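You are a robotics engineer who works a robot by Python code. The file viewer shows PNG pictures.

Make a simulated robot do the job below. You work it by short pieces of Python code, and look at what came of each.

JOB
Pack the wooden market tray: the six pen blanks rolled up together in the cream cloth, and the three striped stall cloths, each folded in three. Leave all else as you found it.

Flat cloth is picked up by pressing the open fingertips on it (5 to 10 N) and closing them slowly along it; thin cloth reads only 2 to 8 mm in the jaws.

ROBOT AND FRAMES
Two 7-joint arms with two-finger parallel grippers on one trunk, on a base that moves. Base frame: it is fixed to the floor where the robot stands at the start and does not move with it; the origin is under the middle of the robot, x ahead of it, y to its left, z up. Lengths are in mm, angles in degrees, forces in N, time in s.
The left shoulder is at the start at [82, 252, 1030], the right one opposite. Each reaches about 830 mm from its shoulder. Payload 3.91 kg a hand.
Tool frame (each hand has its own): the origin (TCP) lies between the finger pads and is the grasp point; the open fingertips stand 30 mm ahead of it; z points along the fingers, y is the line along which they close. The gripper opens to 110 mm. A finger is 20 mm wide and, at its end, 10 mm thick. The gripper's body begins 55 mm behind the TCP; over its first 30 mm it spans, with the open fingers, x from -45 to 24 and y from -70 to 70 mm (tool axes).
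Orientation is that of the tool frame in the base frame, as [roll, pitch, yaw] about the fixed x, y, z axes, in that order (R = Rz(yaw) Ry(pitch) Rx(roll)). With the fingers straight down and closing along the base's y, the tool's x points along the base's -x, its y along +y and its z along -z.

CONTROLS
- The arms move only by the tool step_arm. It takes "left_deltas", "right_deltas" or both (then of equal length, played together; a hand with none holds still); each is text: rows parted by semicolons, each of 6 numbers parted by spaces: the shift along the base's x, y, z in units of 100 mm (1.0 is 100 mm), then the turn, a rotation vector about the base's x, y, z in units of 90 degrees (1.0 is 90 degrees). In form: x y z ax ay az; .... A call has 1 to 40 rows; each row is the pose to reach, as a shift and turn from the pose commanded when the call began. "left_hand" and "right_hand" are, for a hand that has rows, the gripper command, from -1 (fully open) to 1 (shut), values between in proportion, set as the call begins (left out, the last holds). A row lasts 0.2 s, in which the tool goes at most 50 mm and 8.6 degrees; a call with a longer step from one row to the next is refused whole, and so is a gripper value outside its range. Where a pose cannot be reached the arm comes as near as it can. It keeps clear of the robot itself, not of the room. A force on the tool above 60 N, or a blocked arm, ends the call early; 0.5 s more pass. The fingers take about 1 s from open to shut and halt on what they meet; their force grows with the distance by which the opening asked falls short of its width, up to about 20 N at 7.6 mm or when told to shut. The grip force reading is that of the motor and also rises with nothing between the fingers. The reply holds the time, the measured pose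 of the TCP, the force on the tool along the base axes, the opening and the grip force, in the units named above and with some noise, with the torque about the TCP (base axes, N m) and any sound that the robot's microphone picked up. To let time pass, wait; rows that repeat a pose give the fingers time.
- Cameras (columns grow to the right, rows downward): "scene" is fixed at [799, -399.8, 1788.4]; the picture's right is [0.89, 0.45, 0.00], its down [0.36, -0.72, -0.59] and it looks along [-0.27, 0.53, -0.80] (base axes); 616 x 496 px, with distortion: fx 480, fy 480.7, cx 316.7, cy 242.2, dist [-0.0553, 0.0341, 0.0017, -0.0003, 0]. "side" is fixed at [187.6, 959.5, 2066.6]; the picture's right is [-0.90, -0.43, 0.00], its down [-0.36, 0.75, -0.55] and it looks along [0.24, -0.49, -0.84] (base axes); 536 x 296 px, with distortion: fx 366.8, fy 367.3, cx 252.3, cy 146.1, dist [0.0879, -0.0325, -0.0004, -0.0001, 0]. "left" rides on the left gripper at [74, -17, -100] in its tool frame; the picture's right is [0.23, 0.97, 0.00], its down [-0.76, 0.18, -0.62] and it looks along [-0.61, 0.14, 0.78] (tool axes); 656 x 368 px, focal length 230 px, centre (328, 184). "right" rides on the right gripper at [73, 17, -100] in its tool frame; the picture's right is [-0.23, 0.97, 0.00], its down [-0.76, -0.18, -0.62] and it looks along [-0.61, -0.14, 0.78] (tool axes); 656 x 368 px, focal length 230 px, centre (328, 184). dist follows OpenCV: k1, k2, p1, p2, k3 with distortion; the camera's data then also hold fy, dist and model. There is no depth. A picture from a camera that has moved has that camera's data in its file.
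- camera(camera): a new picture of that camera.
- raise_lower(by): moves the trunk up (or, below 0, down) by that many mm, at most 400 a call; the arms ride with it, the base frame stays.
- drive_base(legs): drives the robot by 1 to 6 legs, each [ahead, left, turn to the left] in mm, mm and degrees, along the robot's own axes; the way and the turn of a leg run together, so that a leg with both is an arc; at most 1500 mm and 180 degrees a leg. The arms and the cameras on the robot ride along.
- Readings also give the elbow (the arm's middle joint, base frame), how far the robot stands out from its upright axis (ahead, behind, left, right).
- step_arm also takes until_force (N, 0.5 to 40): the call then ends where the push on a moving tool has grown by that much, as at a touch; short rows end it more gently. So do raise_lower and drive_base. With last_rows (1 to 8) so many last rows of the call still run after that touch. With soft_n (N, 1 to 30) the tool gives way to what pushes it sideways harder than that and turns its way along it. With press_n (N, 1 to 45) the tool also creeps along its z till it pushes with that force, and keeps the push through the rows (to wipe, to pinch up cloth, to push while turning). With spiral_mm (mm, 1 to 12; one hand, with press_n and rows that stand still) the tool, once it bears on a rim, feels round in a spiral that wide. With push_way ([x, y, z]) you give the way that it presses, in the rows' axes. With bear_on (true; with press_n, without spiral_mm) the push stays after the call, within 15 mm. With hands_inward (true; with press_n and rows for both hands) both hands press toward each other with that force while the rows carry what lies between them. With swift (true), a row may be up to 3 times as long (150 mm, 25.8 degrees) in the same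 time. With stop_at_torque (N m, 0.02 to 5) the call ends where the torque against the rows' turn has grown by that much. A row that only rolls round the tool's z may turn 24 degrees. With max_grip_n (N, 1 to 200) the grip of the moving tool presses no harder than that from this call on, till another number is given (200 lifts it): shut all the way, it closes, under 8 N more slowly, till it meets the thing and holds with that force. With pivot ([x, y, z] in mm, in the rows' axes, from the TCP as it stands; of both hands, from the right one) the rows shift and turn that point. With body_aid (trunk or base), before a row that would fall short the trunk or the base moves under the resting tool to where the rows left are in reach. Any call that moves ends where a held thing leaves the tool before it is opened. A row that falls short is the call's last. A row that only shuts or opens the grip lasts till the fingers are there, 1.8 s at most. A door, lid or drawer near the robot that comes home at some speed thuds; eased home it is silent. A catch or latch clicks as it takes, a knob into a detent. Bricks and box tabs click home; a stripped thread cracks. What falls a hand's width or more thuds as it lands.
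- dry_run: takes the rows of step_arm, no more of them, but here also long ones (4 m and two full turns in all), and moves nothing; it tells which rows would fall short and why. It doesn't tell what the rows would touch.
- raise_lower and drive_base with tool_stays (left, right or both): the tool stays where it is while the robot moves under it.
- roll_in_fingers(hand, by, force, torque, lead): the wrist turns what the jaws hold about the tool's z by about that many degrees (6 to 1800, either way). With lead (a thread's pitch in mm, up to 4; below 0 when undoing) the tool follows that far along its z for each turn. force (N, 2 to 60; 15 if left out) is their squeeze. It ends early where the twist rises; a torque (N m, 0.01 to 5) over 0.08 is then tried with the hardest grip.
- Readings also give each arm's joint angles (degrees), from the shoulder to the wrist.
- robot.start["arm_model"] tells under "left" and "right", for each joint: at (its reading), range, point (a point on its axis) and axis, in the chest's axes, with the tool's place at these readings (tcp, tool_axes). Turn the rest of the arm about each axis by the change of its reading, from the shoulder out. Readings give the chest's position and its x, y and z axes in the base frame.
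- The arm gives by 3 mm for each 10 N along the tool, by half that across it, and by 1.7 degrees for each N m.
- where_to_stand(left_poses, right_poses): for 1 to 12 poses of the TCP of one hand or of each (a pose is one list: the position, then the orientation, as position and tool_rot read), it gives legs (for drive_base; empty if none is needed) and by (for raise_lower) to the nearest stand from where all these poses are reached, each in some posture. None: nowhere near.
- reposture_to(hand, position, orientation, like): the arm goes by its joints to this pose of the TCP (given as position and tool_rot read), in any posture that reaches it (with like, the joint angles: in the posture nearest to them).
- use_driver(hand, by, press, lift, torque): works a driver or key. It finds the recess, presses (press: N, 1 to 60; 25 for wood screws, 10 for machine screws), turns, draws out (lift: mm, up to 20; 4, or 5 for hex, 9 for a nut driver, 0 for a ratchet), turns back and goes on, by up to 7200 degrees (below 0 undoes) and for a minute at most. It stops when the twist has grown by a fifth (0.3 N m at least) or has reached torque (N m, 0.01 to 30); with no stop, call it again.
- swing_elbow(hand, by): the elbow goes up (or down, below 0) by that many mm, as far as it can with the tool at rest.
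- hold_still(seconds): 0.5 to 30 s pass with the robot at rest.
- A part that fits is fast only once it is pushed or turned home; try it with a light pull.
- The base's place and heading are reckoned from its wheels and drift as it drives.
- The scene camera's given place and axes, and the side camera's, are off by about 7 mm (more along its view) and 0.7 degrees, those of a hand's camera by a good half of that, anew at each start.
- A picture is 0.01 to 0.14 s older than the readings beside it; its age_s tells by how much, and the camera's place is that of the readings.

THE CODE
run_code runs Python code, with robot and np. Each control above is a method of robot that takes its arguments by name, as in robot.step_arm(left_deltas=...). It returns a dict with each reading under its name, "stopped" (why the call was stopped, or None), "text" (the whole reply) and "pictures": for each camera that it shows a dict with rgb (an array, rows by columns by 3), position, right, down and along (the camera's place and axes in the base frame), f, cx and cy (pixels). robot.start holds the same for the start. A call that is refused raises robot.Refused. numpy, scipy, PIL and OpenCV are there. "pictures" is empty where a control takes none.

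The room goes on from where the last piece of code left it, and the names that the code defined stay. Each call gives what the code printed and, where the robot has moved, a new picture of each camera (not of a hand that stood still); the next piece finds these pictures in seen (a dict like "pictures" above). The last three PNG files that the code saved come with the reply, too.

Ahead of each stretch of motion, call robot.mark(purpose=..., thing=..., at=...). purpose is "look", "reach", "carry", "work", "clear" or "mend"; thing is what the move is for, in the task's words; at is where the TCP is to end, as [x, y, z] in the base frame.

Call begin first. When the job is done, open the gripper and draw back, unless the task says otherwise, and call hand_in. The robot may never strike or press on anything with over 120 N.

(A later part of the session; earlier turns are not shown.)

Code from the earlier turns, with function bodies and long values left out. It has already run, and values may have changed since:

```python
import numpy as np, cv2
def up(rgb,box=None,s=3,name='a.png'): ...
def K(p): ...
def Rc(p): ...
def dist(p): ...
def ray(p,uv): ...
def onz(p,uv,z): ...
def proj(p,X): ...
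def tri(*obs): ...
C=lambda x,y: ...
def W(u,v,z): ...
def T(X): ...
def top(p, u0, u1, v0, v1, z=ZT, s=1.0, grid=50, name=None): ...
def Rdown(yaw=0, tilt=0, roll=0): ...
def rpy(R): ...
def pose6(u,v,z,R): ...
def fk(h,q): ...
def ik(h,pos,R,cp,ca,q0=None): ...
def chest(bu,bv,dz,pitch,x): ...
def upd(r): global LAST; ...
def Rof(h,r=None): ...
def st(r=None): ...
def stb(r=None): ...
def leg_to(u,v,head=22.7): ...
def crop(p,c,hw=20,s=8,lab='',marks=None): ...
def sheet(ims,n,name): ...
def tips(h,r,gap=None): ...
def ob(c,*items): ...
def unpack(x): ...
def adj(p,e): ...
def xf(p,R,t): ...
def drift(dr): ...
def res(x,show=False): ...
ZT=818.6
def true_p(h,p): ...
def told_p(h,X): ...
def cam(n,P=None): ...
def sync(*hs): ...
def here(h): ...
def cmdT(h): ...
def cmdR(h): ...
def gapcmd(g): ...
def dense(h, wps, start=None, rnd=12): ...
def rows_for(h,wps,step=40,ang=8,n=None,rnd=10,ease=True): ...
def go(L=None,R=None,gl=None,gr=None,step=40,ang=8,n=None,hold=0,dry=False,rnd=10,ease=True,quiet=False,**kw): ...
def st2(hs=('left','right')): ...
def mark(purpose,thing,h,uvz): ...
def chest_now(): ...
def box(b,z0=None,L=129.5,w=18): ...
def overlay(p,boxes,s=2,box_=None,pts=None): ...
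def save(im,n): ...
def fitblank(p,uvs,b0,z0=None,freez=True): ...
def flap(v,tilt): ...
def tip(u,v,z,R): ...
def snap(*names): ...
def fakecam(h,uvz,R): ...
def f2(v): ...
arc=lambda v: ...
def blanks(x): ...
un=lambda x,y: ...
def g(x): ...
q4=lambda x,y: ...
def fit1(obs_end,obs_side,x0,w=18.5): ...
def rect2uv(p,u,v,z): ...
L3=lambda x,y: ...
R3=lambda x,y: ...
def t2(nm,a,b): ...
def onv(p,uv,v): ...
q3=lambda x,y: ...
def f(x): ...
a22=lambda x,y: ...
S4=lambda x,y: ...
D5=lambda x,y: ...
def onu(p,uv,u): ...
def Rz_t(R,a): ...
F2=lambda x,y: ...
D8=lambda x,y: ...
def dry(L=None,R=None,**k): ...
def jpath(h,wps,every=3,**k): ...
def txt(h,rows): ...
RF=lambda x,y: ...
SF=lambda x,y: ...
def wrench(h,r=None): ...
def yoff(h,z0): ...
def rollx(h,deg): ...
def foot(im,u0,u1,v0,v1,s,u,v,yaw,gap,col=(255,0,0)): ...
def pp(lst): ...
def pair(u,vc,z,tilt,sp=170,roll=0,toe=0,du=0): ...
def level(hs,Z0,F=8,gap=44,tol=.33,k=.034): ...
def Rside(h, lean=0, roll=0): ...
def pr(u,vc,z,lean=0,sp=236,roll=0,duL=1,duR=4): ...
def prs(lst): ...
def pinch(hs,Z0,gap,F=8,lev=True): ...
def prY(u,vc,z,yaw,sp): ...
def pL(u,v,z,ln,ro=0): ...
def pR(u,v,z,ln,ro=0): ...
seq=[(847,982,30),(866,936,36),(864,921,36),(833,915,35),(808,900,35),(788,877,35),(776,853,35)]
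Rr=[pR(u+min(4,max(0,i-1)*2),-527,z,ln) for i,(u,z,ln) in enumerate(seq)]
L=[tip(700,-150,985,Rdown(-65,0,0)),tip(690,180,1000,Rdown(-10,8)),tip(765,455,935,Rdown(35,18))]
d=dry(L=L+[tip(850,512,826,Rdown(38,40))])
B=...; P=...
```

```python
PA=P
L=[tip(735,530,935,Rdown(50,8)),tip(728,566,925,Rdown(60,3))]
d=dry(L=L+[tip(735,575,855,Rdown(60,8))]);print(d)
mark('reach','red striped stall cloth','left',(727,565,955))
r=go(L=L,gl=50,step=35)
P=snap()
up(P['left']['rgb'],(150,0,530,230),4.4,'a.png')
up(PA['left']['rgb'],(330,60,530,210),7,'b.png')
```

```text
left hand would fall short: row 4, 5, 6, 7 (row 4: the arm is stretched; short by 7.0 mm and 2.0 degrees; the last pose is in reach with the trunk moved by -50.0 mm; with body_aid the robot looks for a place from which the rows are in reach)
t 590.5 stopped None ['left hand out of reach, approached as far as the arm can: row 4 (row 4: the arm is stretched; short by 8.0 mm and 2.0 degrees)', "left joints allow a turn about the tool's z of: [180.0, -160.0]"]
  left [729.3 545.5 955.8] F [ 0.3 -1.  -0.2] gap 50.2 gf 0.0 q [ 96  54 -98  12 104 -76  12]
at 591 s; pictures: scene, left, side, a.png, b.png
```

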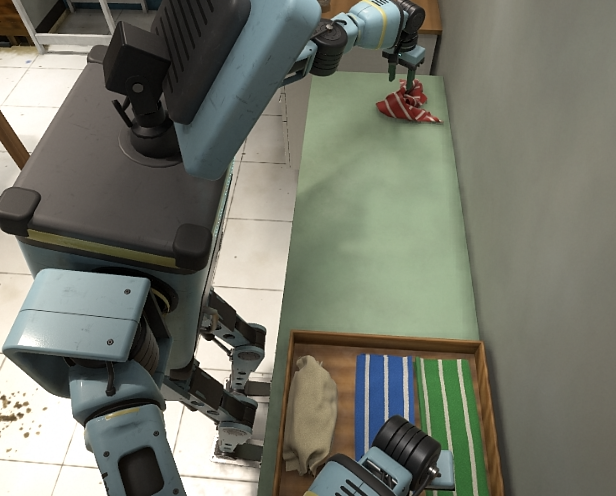

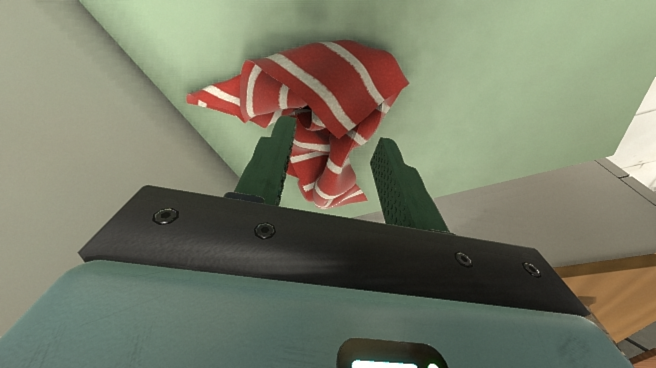

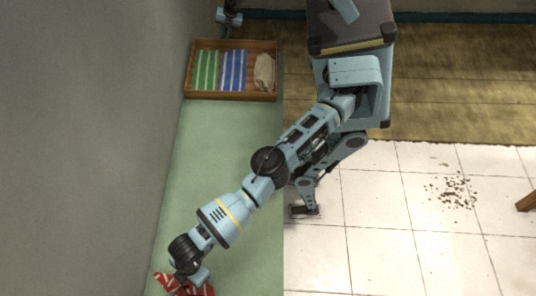

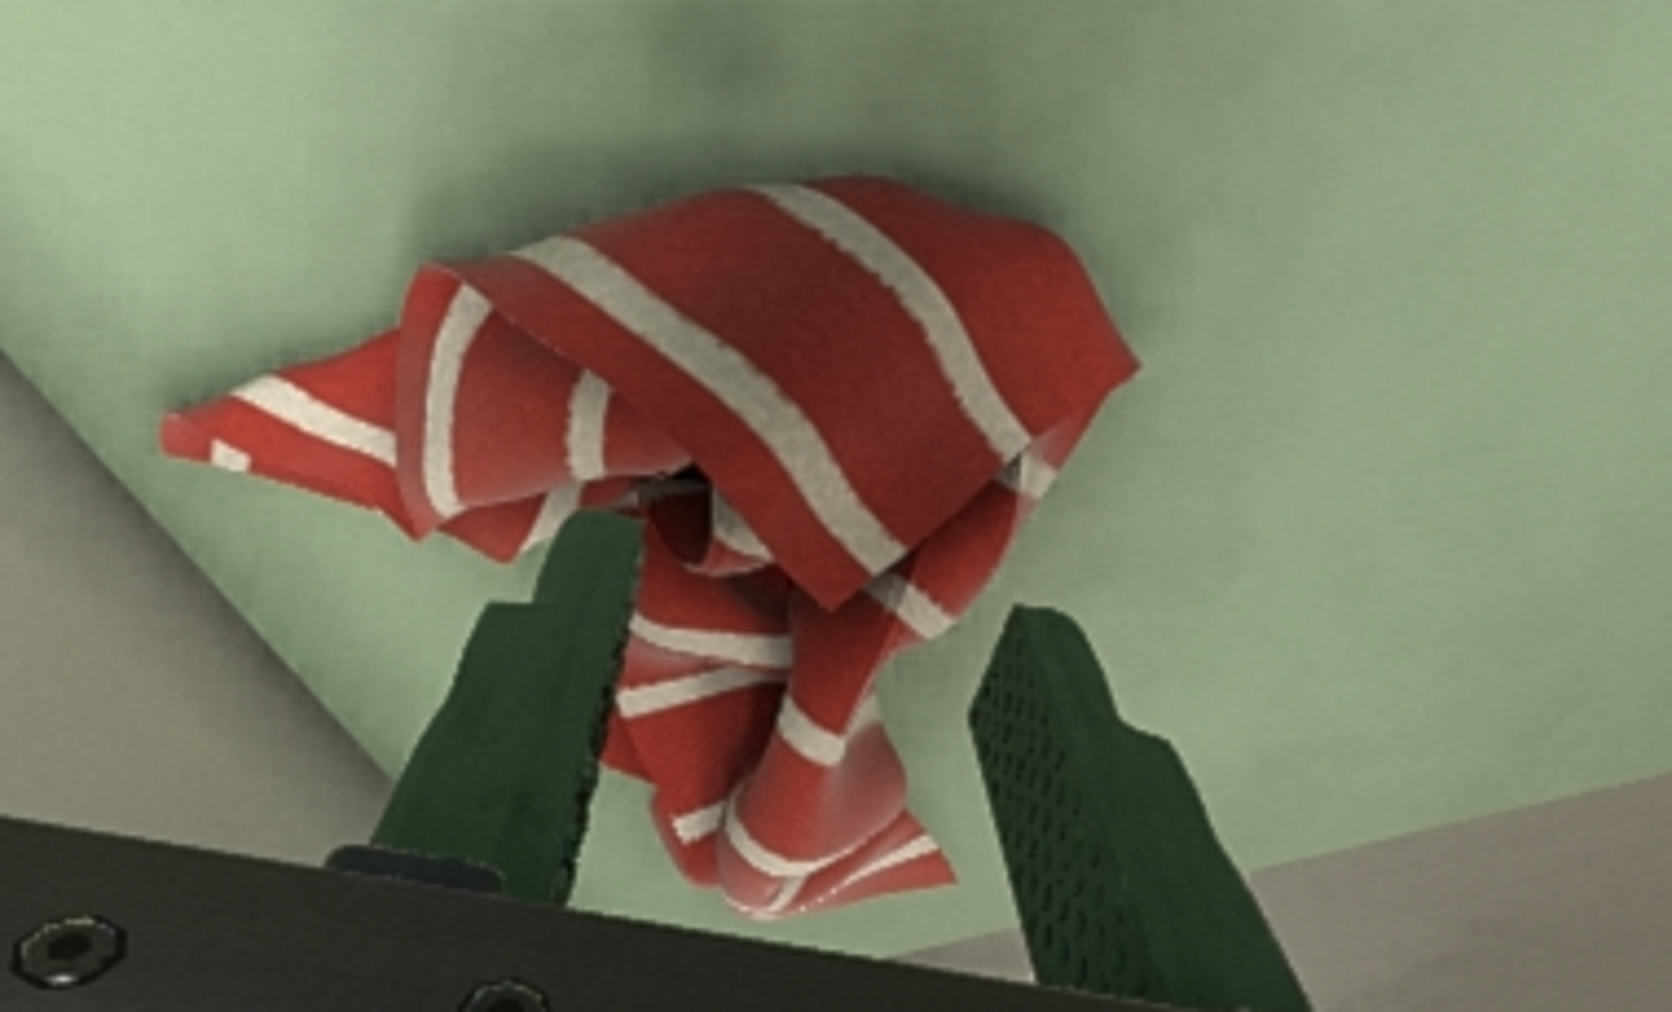

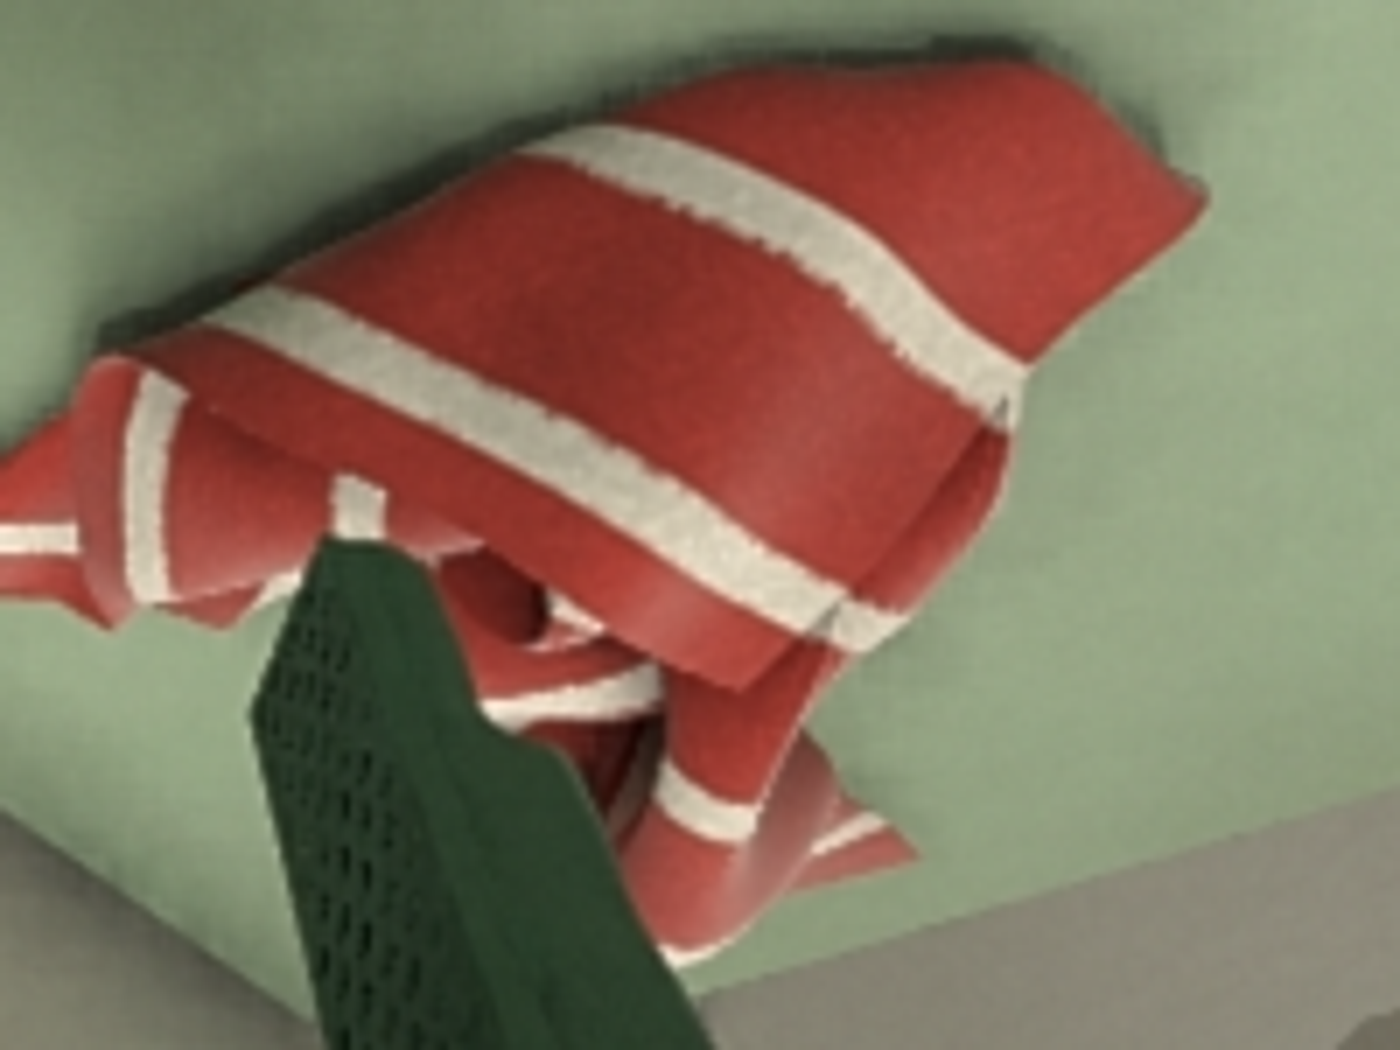

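```python
ca,cb=cam('left',P),cam('left',PA)
A=lambda x,y:(150+x/4.4-.4,y/4.4-.4);Bq=lambda x,y:(330+x/7-.43,60+y/7-.43)
for nm,a,b in(('corner',(831,610),(739,692)),('st1 edge',(891,562),(830,615)),('st2 edge',(1017,447),(1008,395)),('foldpt',(1141,366),(1210,197)),('ridge st A',(940,630),(882,633)),('ridge st B',(1046,487),(1015,425)),('ridge st C',(840,752),(755,822)),('short edge turn',(430,264),(118,355)),('R2',(957,884),(919,857))):
    X,e=tri((ca,A(*a)),(cb,Bq(*b)));print(nm,T(X).round(0),np.round(e,1))
```

```text
corner [738. 575. 876.] [1.1 1.1]
st1 edge [724. 571. 872.] [0.7 0.7]
st2 edge [696. 567. 852.] [0.8 0.8]
foldpt [669. 569. 834.] [0.7 0.7]
ridge st A [723. 601. 854.] [1.6 1.6]
ridge st B [695. 580. 846.] [3.2 3.2]
ridge st C [750. 613. 871.] [1.1 1.1]
short edge turn [792. 500. 833.] [0.7 0.7]
R2 [748. 724. 817.] [0.9 0.9]
at 591 s; pictures: none, as the robot has not moved
```

```python
Rr_=Rdown(15,30)
L=[tip(722,556,900,Rdown(25,26)),tip(726,561,876,Rr_),tip(735,563,860,Rr_)]
d=dry(L=L);print(d)
if d.startswith('every'):
    mark('reach','red striped stall cloth','left',(720,559,886))
    r=go(L=L,gl=34,step=22)
    P=snap()
    up(P['left']['rgb'],(190,20,490,220),5,'a.png')
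    up(P['scene']['rgb'],(350,40,460,140),9,'b.png')
```

```text
every row is in reach
t 592.6 stopped None ["left joints allow a turn about the tool's z of: [150.0, -210.0]"]
  left [719.9 559.7 885.2] F [ 0.2 -0.4  0.5] gap 34.2 gf 0.0 q [ 83  75 -98  47 121 -36 -26]
at 593 s; pictures: scene, left, side, a.png, b.png
```

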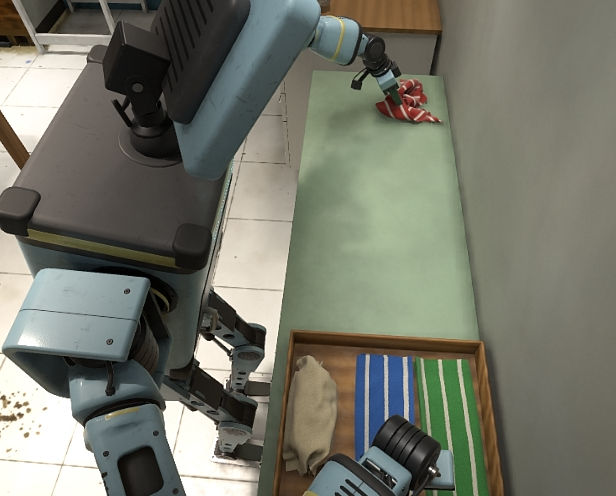

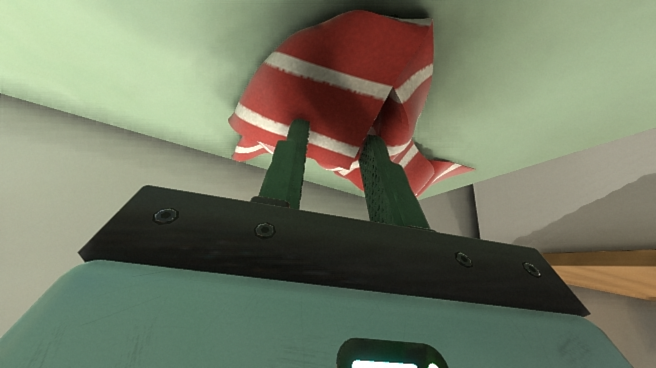

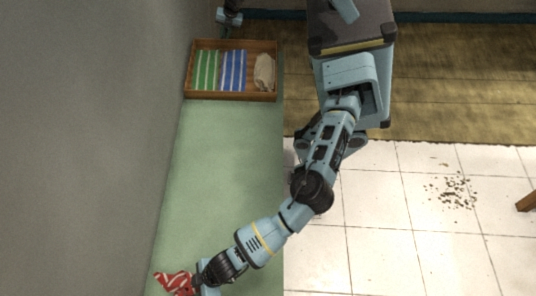

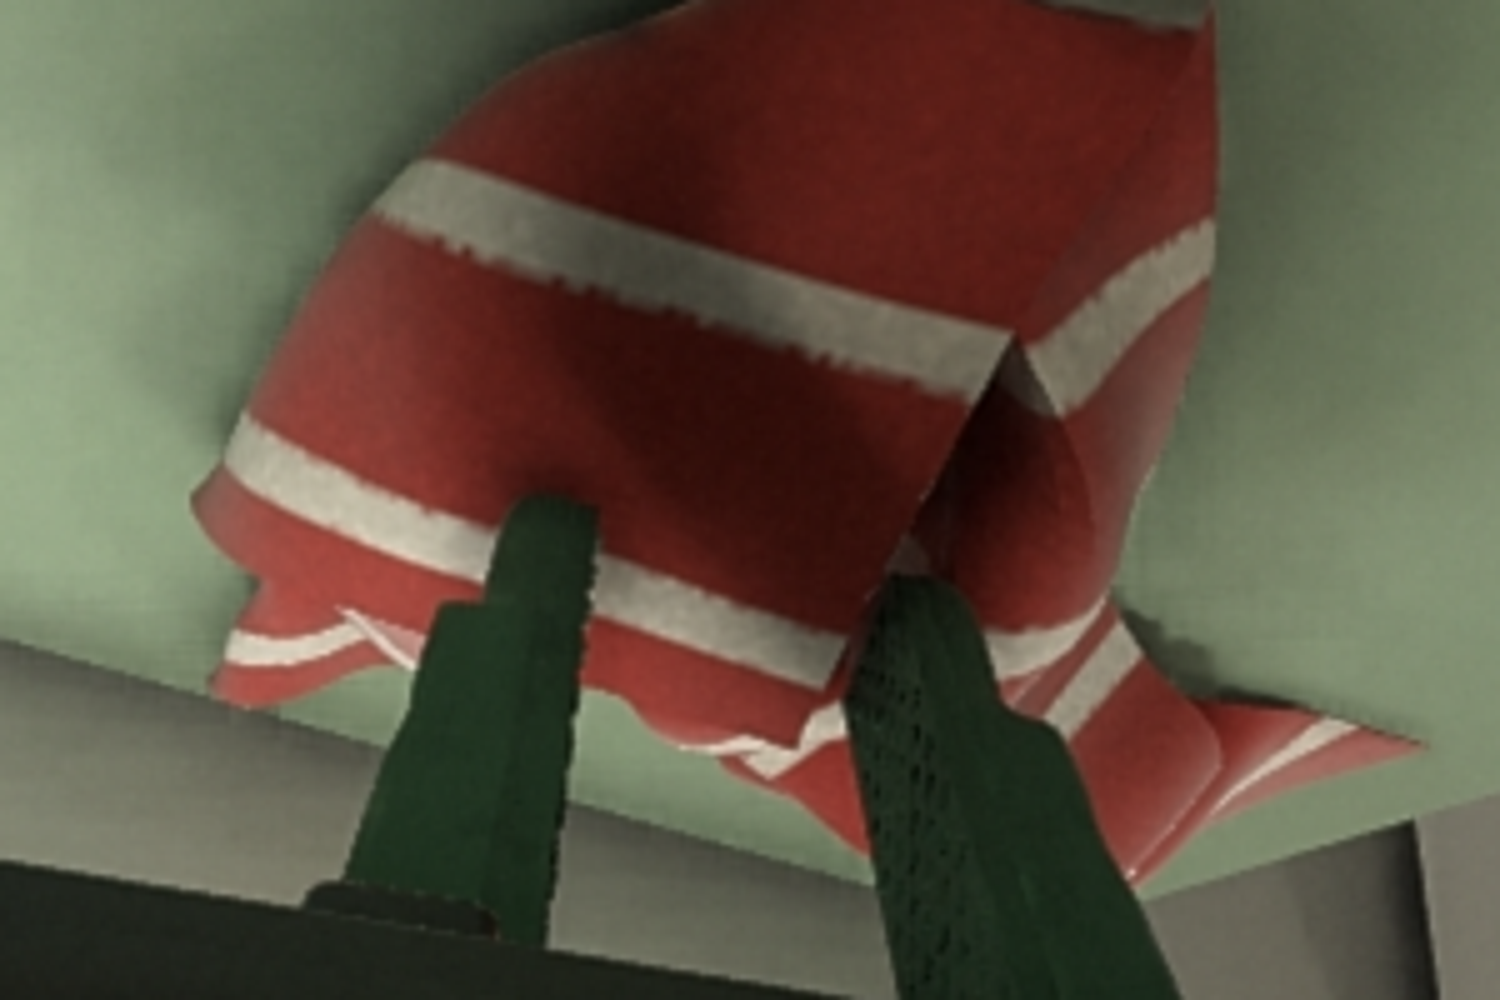

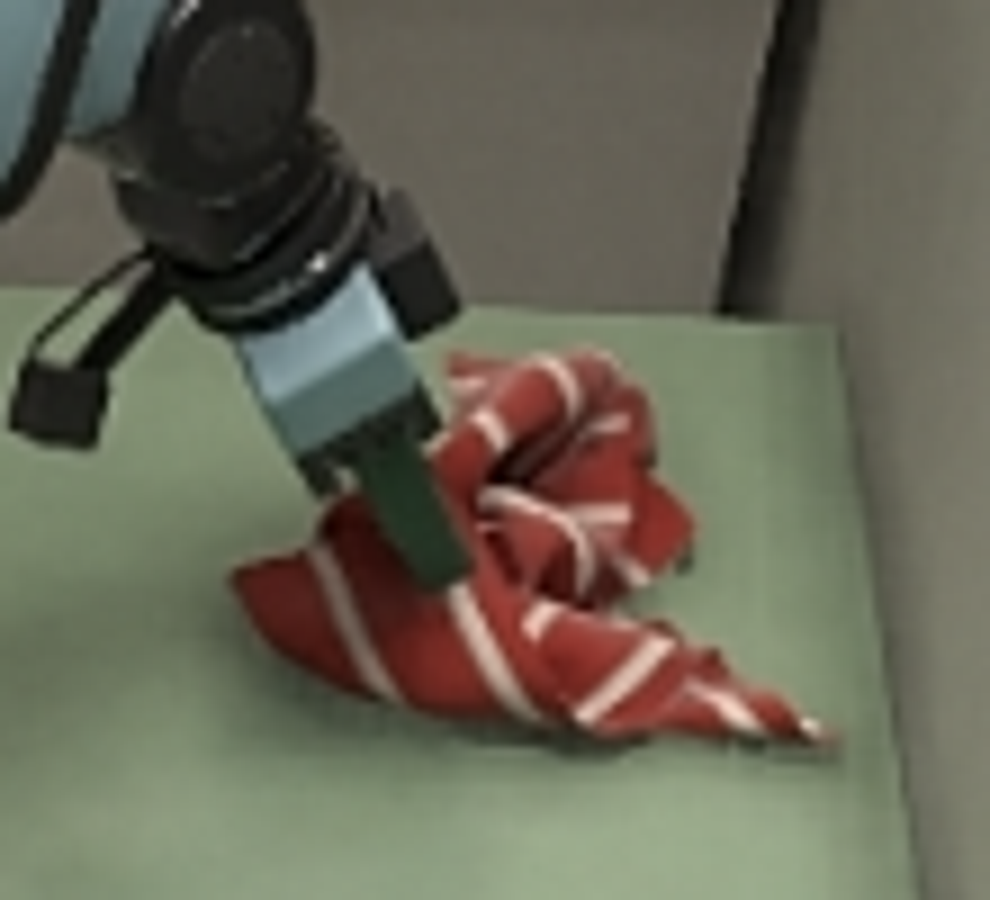

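```python
r=go(L=[tip(735,569,855,Rdown(15,30,-3))],n=4,gl=0)
P=snap()
up(P['left']['rgb'],(190,20,490,220),5,'a.png')
```

```text
t 594.0 stopped None ["left joints allow a turn about the tool's z of: [140.0, -220.0]"]
  left [720.1 567.  880.3] F [ 0.4 -0.3 -0.1] gap 1.7 gf 20.0 q [ 79  72 -94  39 130 -40 -36]
at 594 s; pictures: scene, left, side, a.png
```

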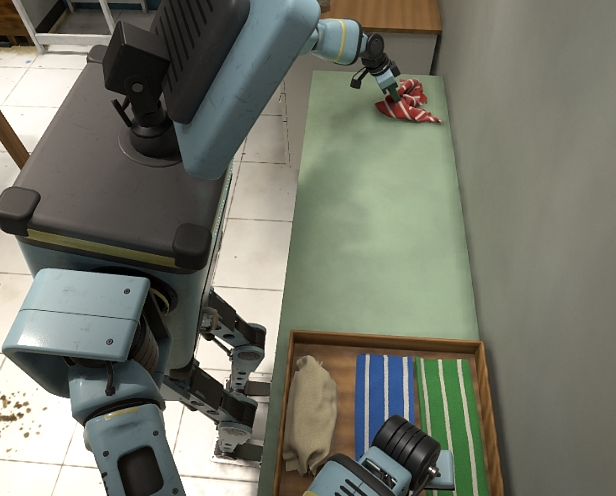

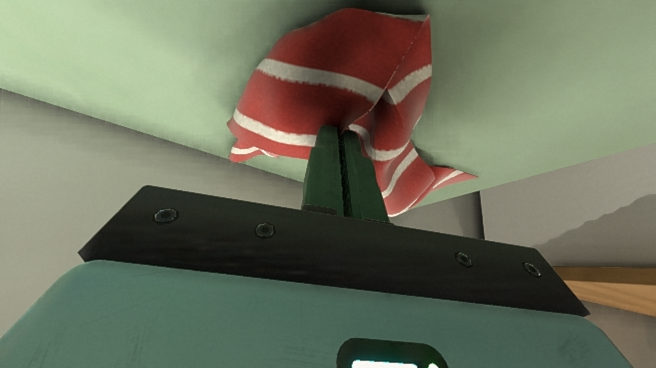

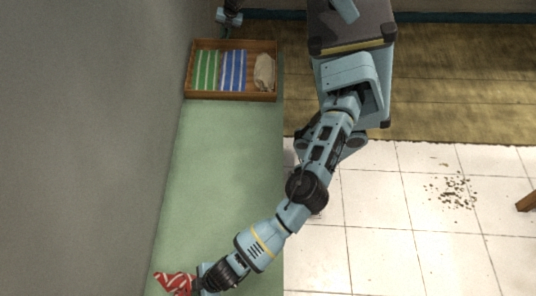

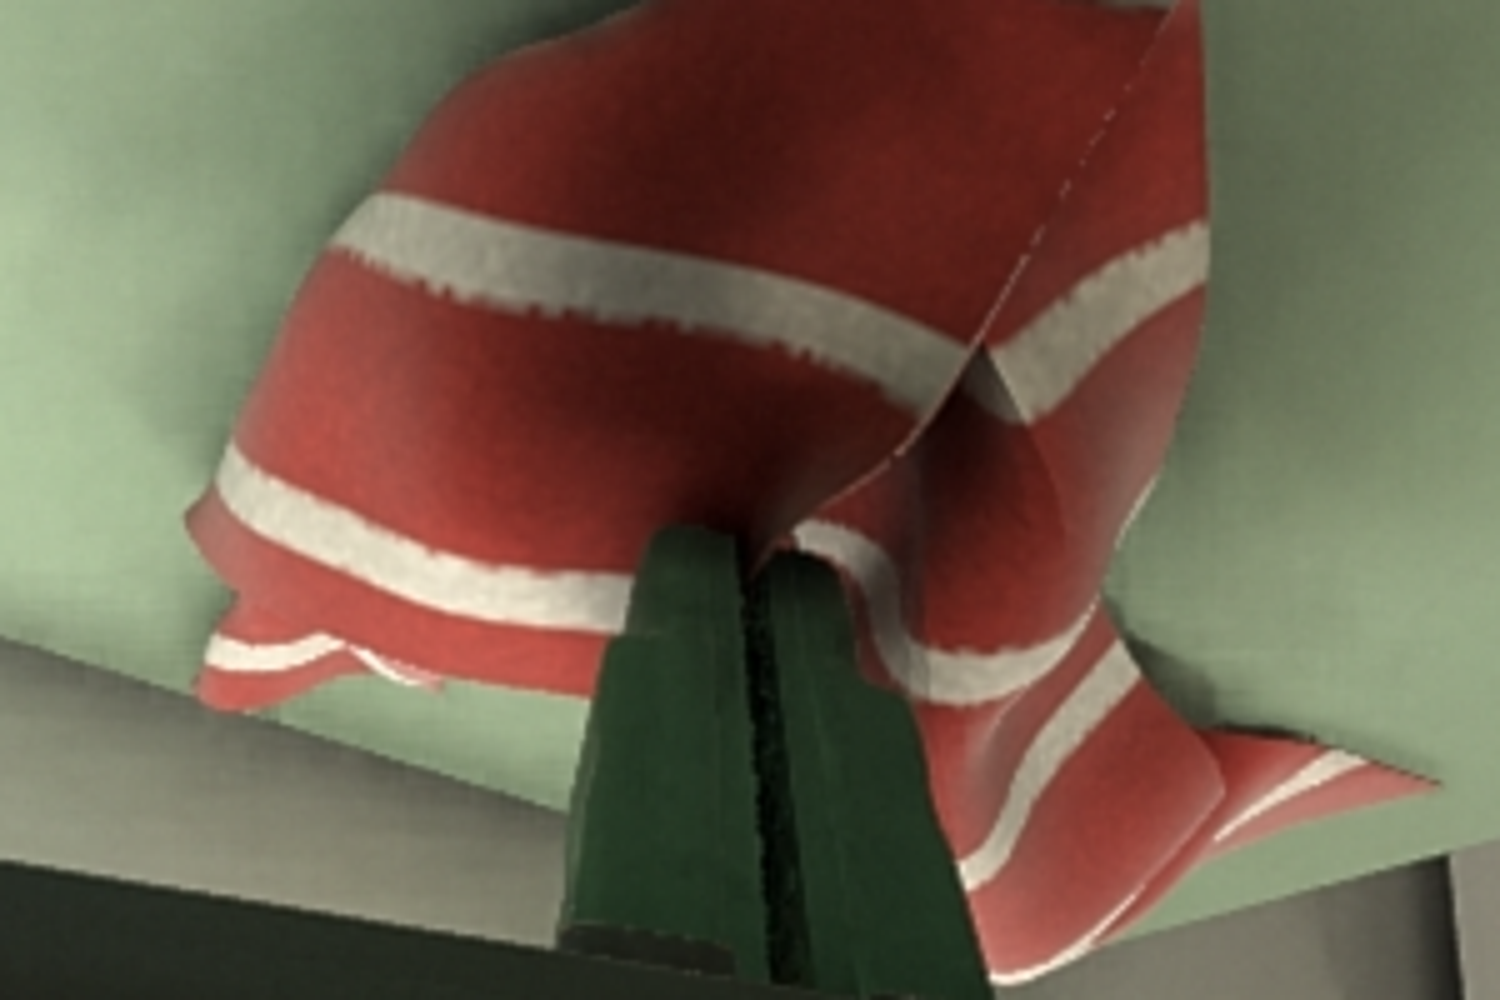

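```python
L=[tip(722,545,890,Rdown(12,27)),tip(660,390,945,Rdown(-10,10)),tip(630,160,950,Rdown(-35,0)),tip(660,-20,900,Rdown(-42,0)),tip(730,-130,852,Rdown(-35,0)),tip(790,-190,838,Rdown(-25,0))]
d=dry(L=L);print(d)
if d.startswith('every'):
    mark('carry','red striped stall cloth','left',(790,-190,868))
    r=go(L=L,step=35)
    P=snap()
    B=(440,900,-240,340)
    sheet([top(cam(n,P),*B,z=824,s=1.6,grid=50) for n in('scene','side')],2,'a.png')
```

```text
every row is in reach
t 599.9 stopped None ["left joints allow a turn about the tool's z of: [200.0, -140.0]"]
  left [ 790.2 -189.3  868.1] F [ 0.1 -0.1  0.2] gap 1.7 gf 19.6 q [ 90   6 -96  65  79 -77  36]
at 600 s; pictures: scene, left, side, a.png
```

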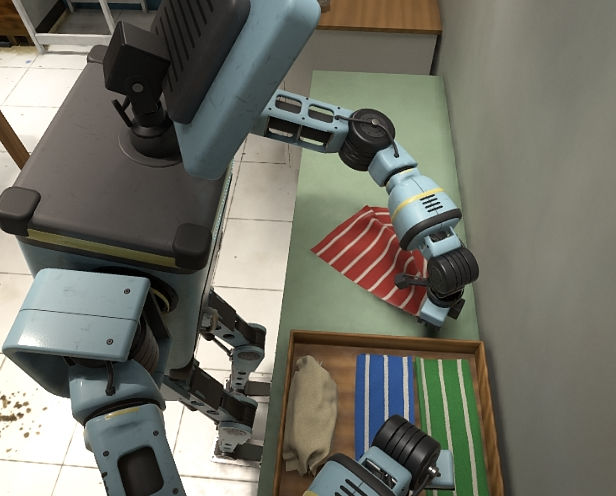

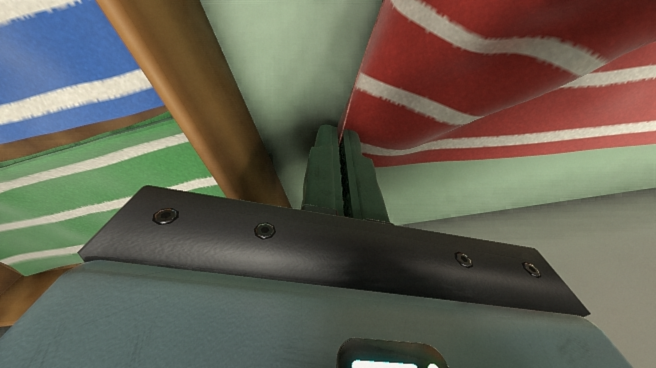

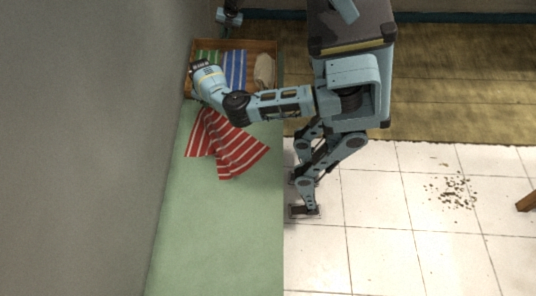

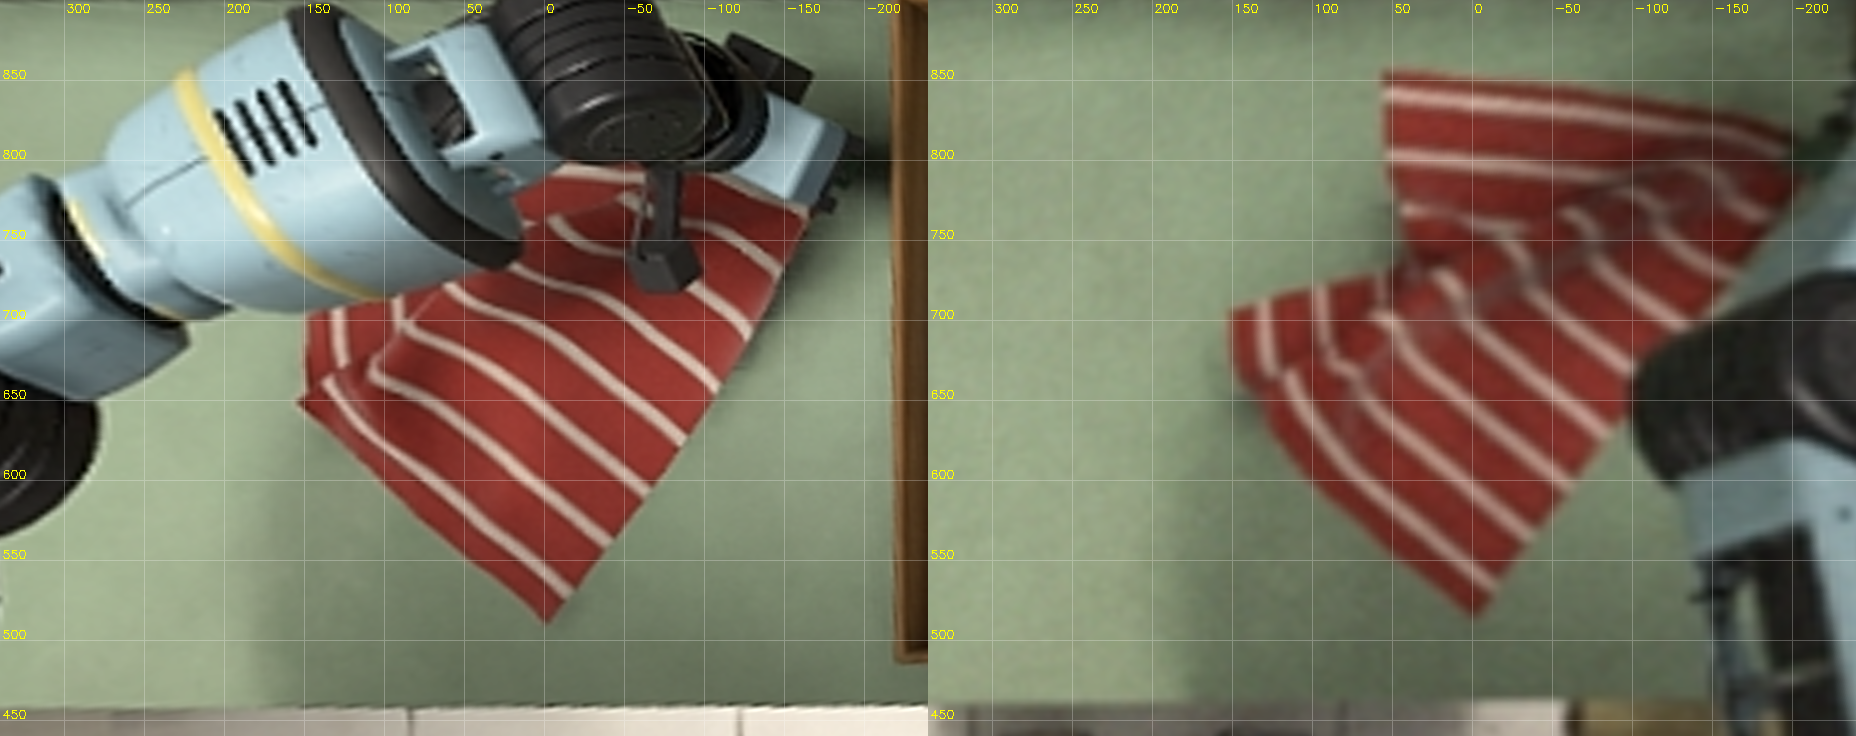

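```python
RRr=Rdown(57);RLr=Rdown(-95)
L=[tip(788,-185,895,Rdown(-28)),tip(760,-40,930,Rdown(-60)),tip(725,70,900,RLr)]
Rr=[tip(730,-500,965,Rdown(88)),tip(715,-390,980,Rdown(80)),tip(708,-210,940,Rdown(62)),tip(717,-130,880,RRr)]
d=dry(L=L,R=Rr);print(d)
if d.startswith('every'):
    mark('clear','red striped stall cloth','left',(788,-185,925))
    go(L=[],gl=44,n=2,quiet=True)
    mark('reach','red striped stall cloth','left',(725,70,930))
    r=go(L=L,R=Rr,gr=44,ang=8.4)
    P=snap()
    B=(490,890,-240,180)
    a=top(cam('left',P),*B,z=ZT+2,s=2)
    b=foot(top(cam('right',P),*B,z=ZT+2,s=2),*B,2,717,-130,57,44)
    sheet([a,b]+[top(cam(n,P),*B,z=ZT+4,s=2) for n in('scene','side')],2,'a.png')
    up(P['left']['rgb'],(130,0,530,220),4,'b.png')
```

```text
every row is in reach
t 603.9 stopped None ["left joints allow a turn about the tool's z of: [130.0, -210.0]", "right joints allow a turn about the tool's z of: [150.0, -190.0]"]
  left [725.2  70.9 929.7] F [ 0.7 -0.4  0.1] gap 44.1 gf 0.1 q [ 98  52 -98 105  82 -78 -41]
  right [ 717.1 -131.   906.1] F [ 0.1 -0.   0.1] gap 44.1 gf 0.0 q [  95    0 -100   77   82  -78   22]
at 604 s; pictures: scene, right, left, side, a.png, b.png
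```

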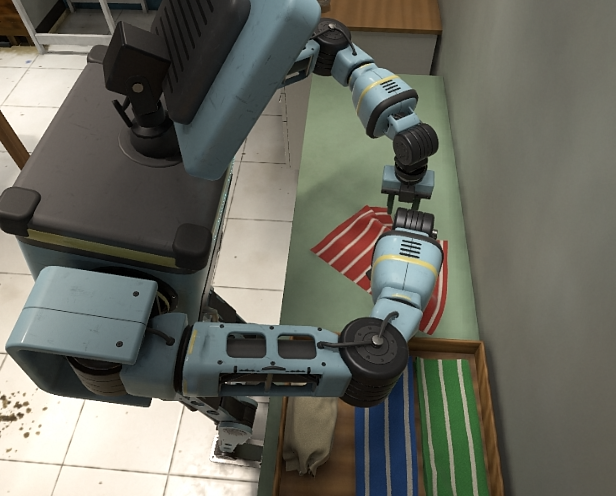

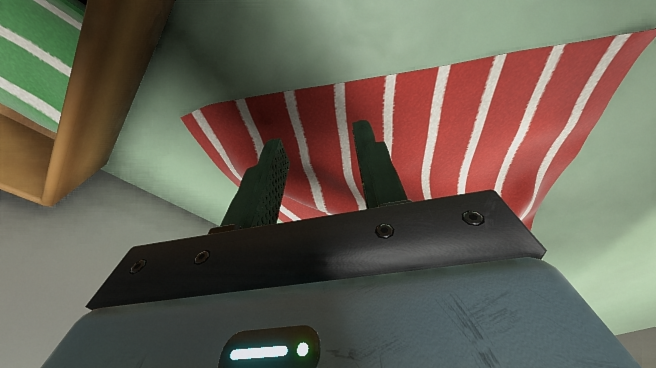

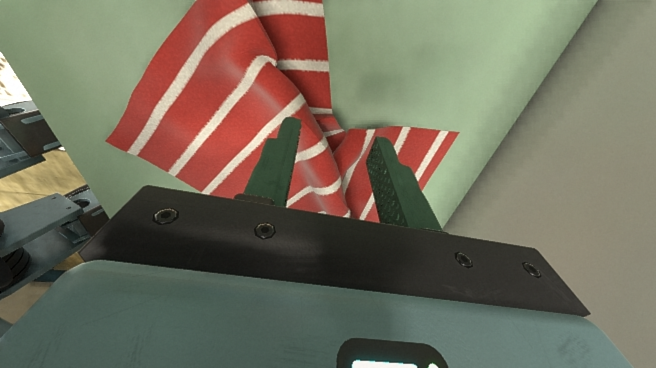

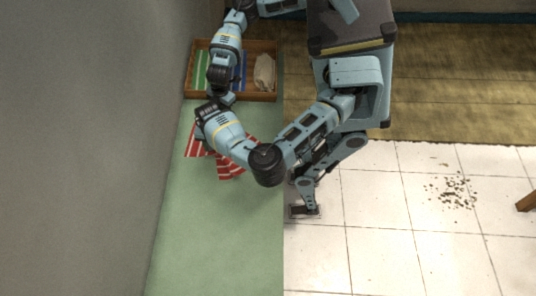

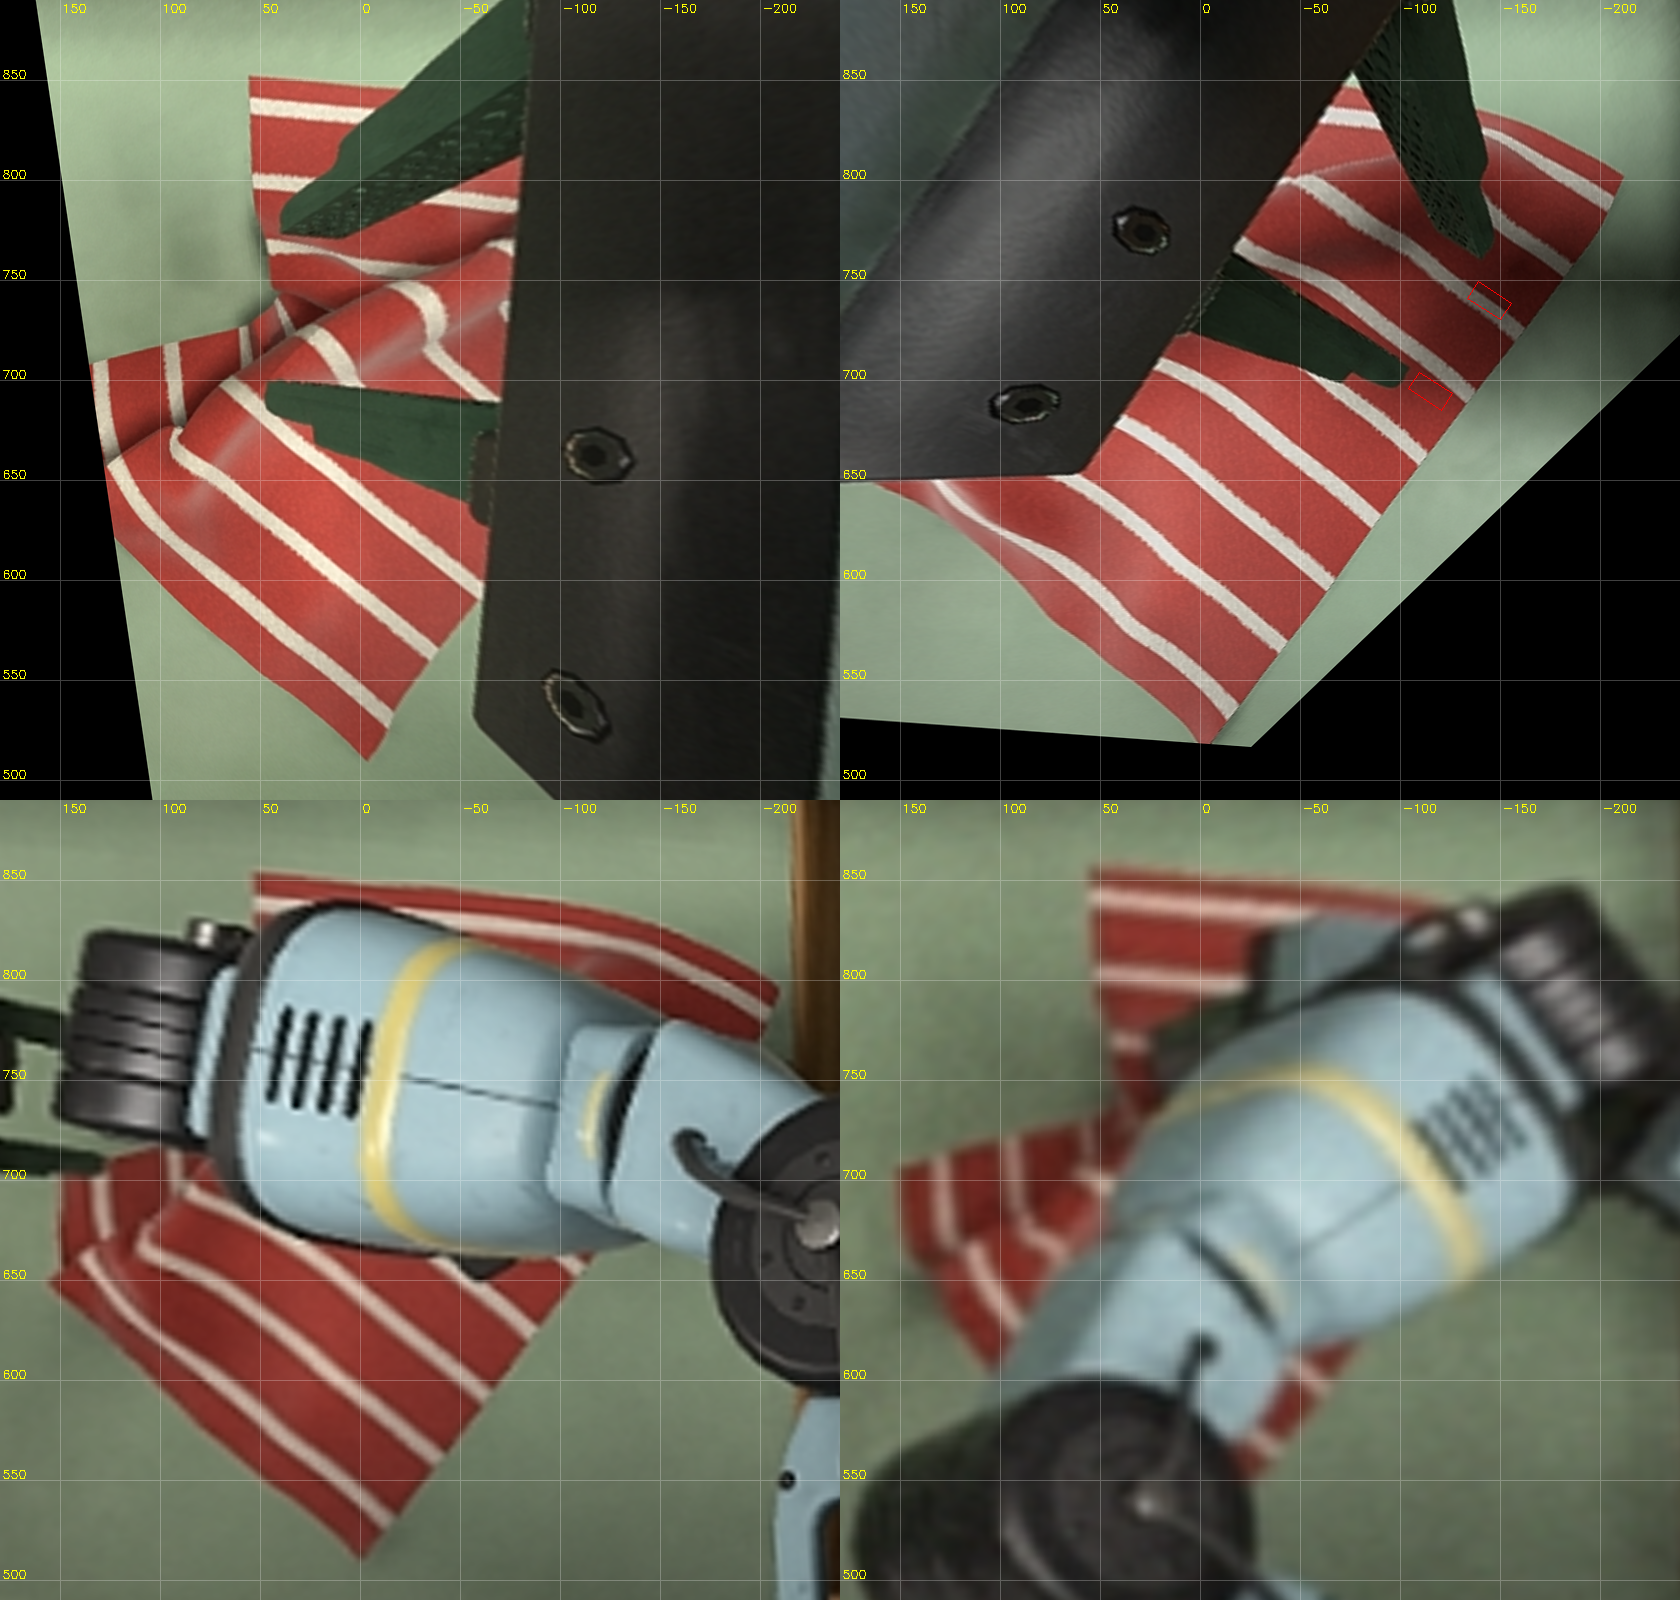

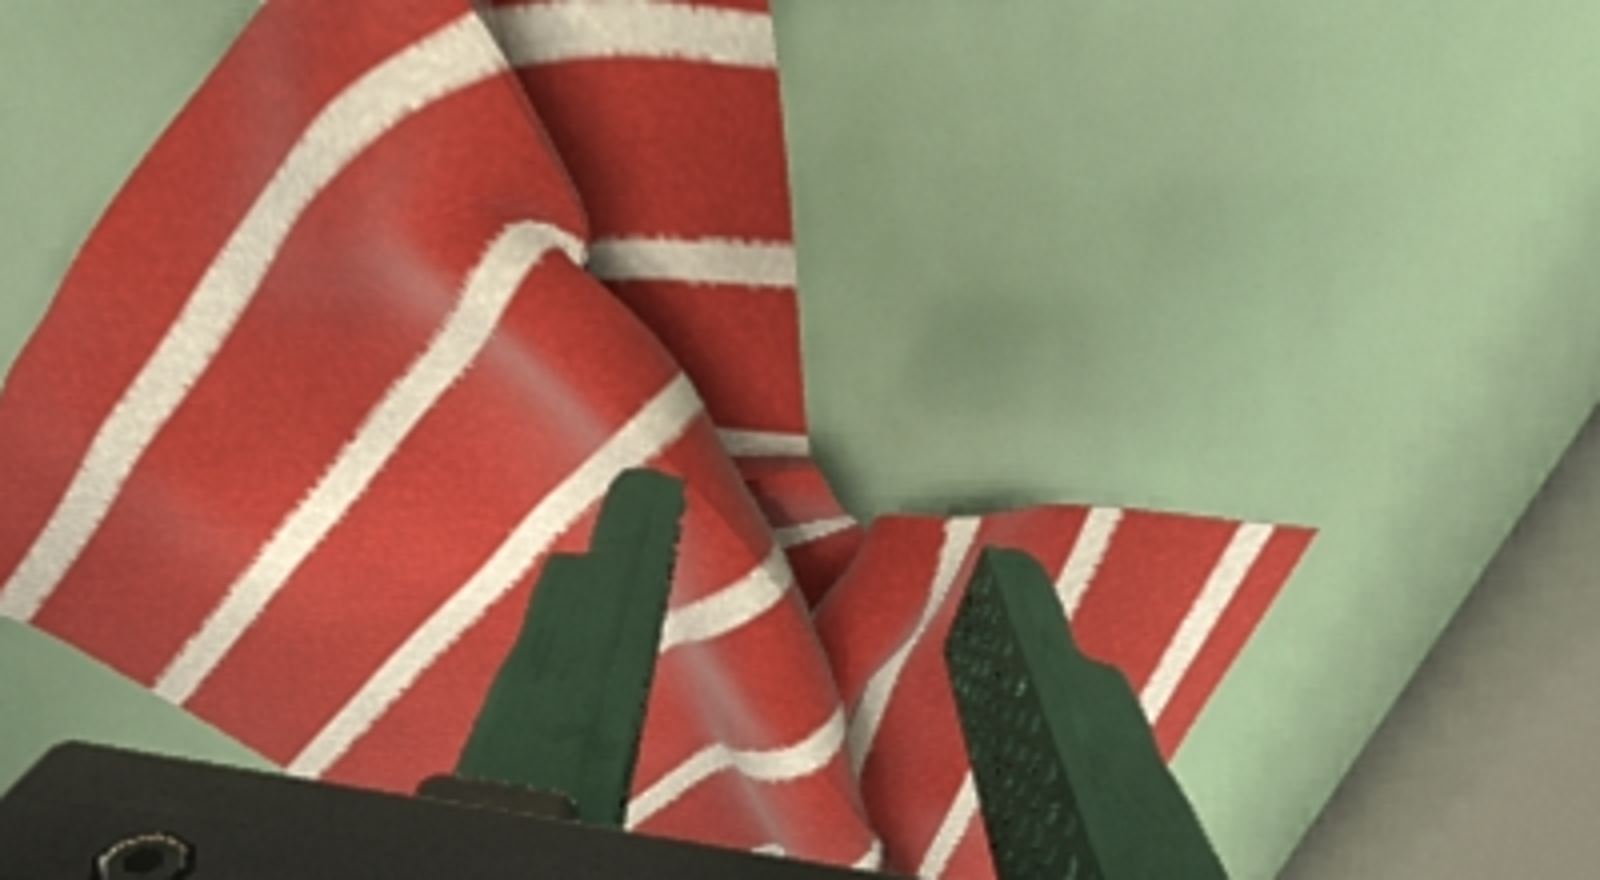

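```python
La=[tip(640,45,895,Rdown(-112)),tip(574,4,858,Rdown(-130)),tip(572,2,827,Rdown(-130))]
Ls=[tip(538,-38,822,Rdown(-120)),tip(511,-85,822,Rdown(-110)),tip(494,-130,822,Rdown(-101))]
d=dry(L=La+Ls);print(d)
if d.startswith('every'):
    mark('work','red striped stall cloth','left',(494,-130,851))
    go(L=La,step=32,quiet=True)
    go(L=[],n=2,press_n=3)
    z=cmdT('left')[2]-30
    Ls=[tip(538,-38,z,Rdown(-120)),tip(511,-85,z,Rdown(-110)),tip(494,-130,z,Rdown(-101))]
    r=go(L=Ls,step=18,press_n=3)
    P=snap()
    B=(430,890,-240,180)
    sheet([top(cam(n,P),*B,z=ZT+3,s=1.8) for n in('left','right','scene','side')],2,'a.png')
```

```text
every row is in reach
t 606.6 stopped None ["left joints allow a turn about the tool's z of: [140.0, -230.0]"]
  left [571.8   2.3 854.5] F [ 0.5 -0.3  0.1] gap 44.1 gf 0.1 q [  89   50 -109  129   61  -73  -45]
t 609.0 stopped None ["left joints allow a turn about the tool's z of: [220.0, -190.0]"]
  left [ 494.4 -129.4  848.5] F [1.2 1.1 2.5] gap 44.1 gf 0.1 q [  75   26 -102  130   52  -89    6]
at 609 s; pictures: scene, left, side, a.png
```

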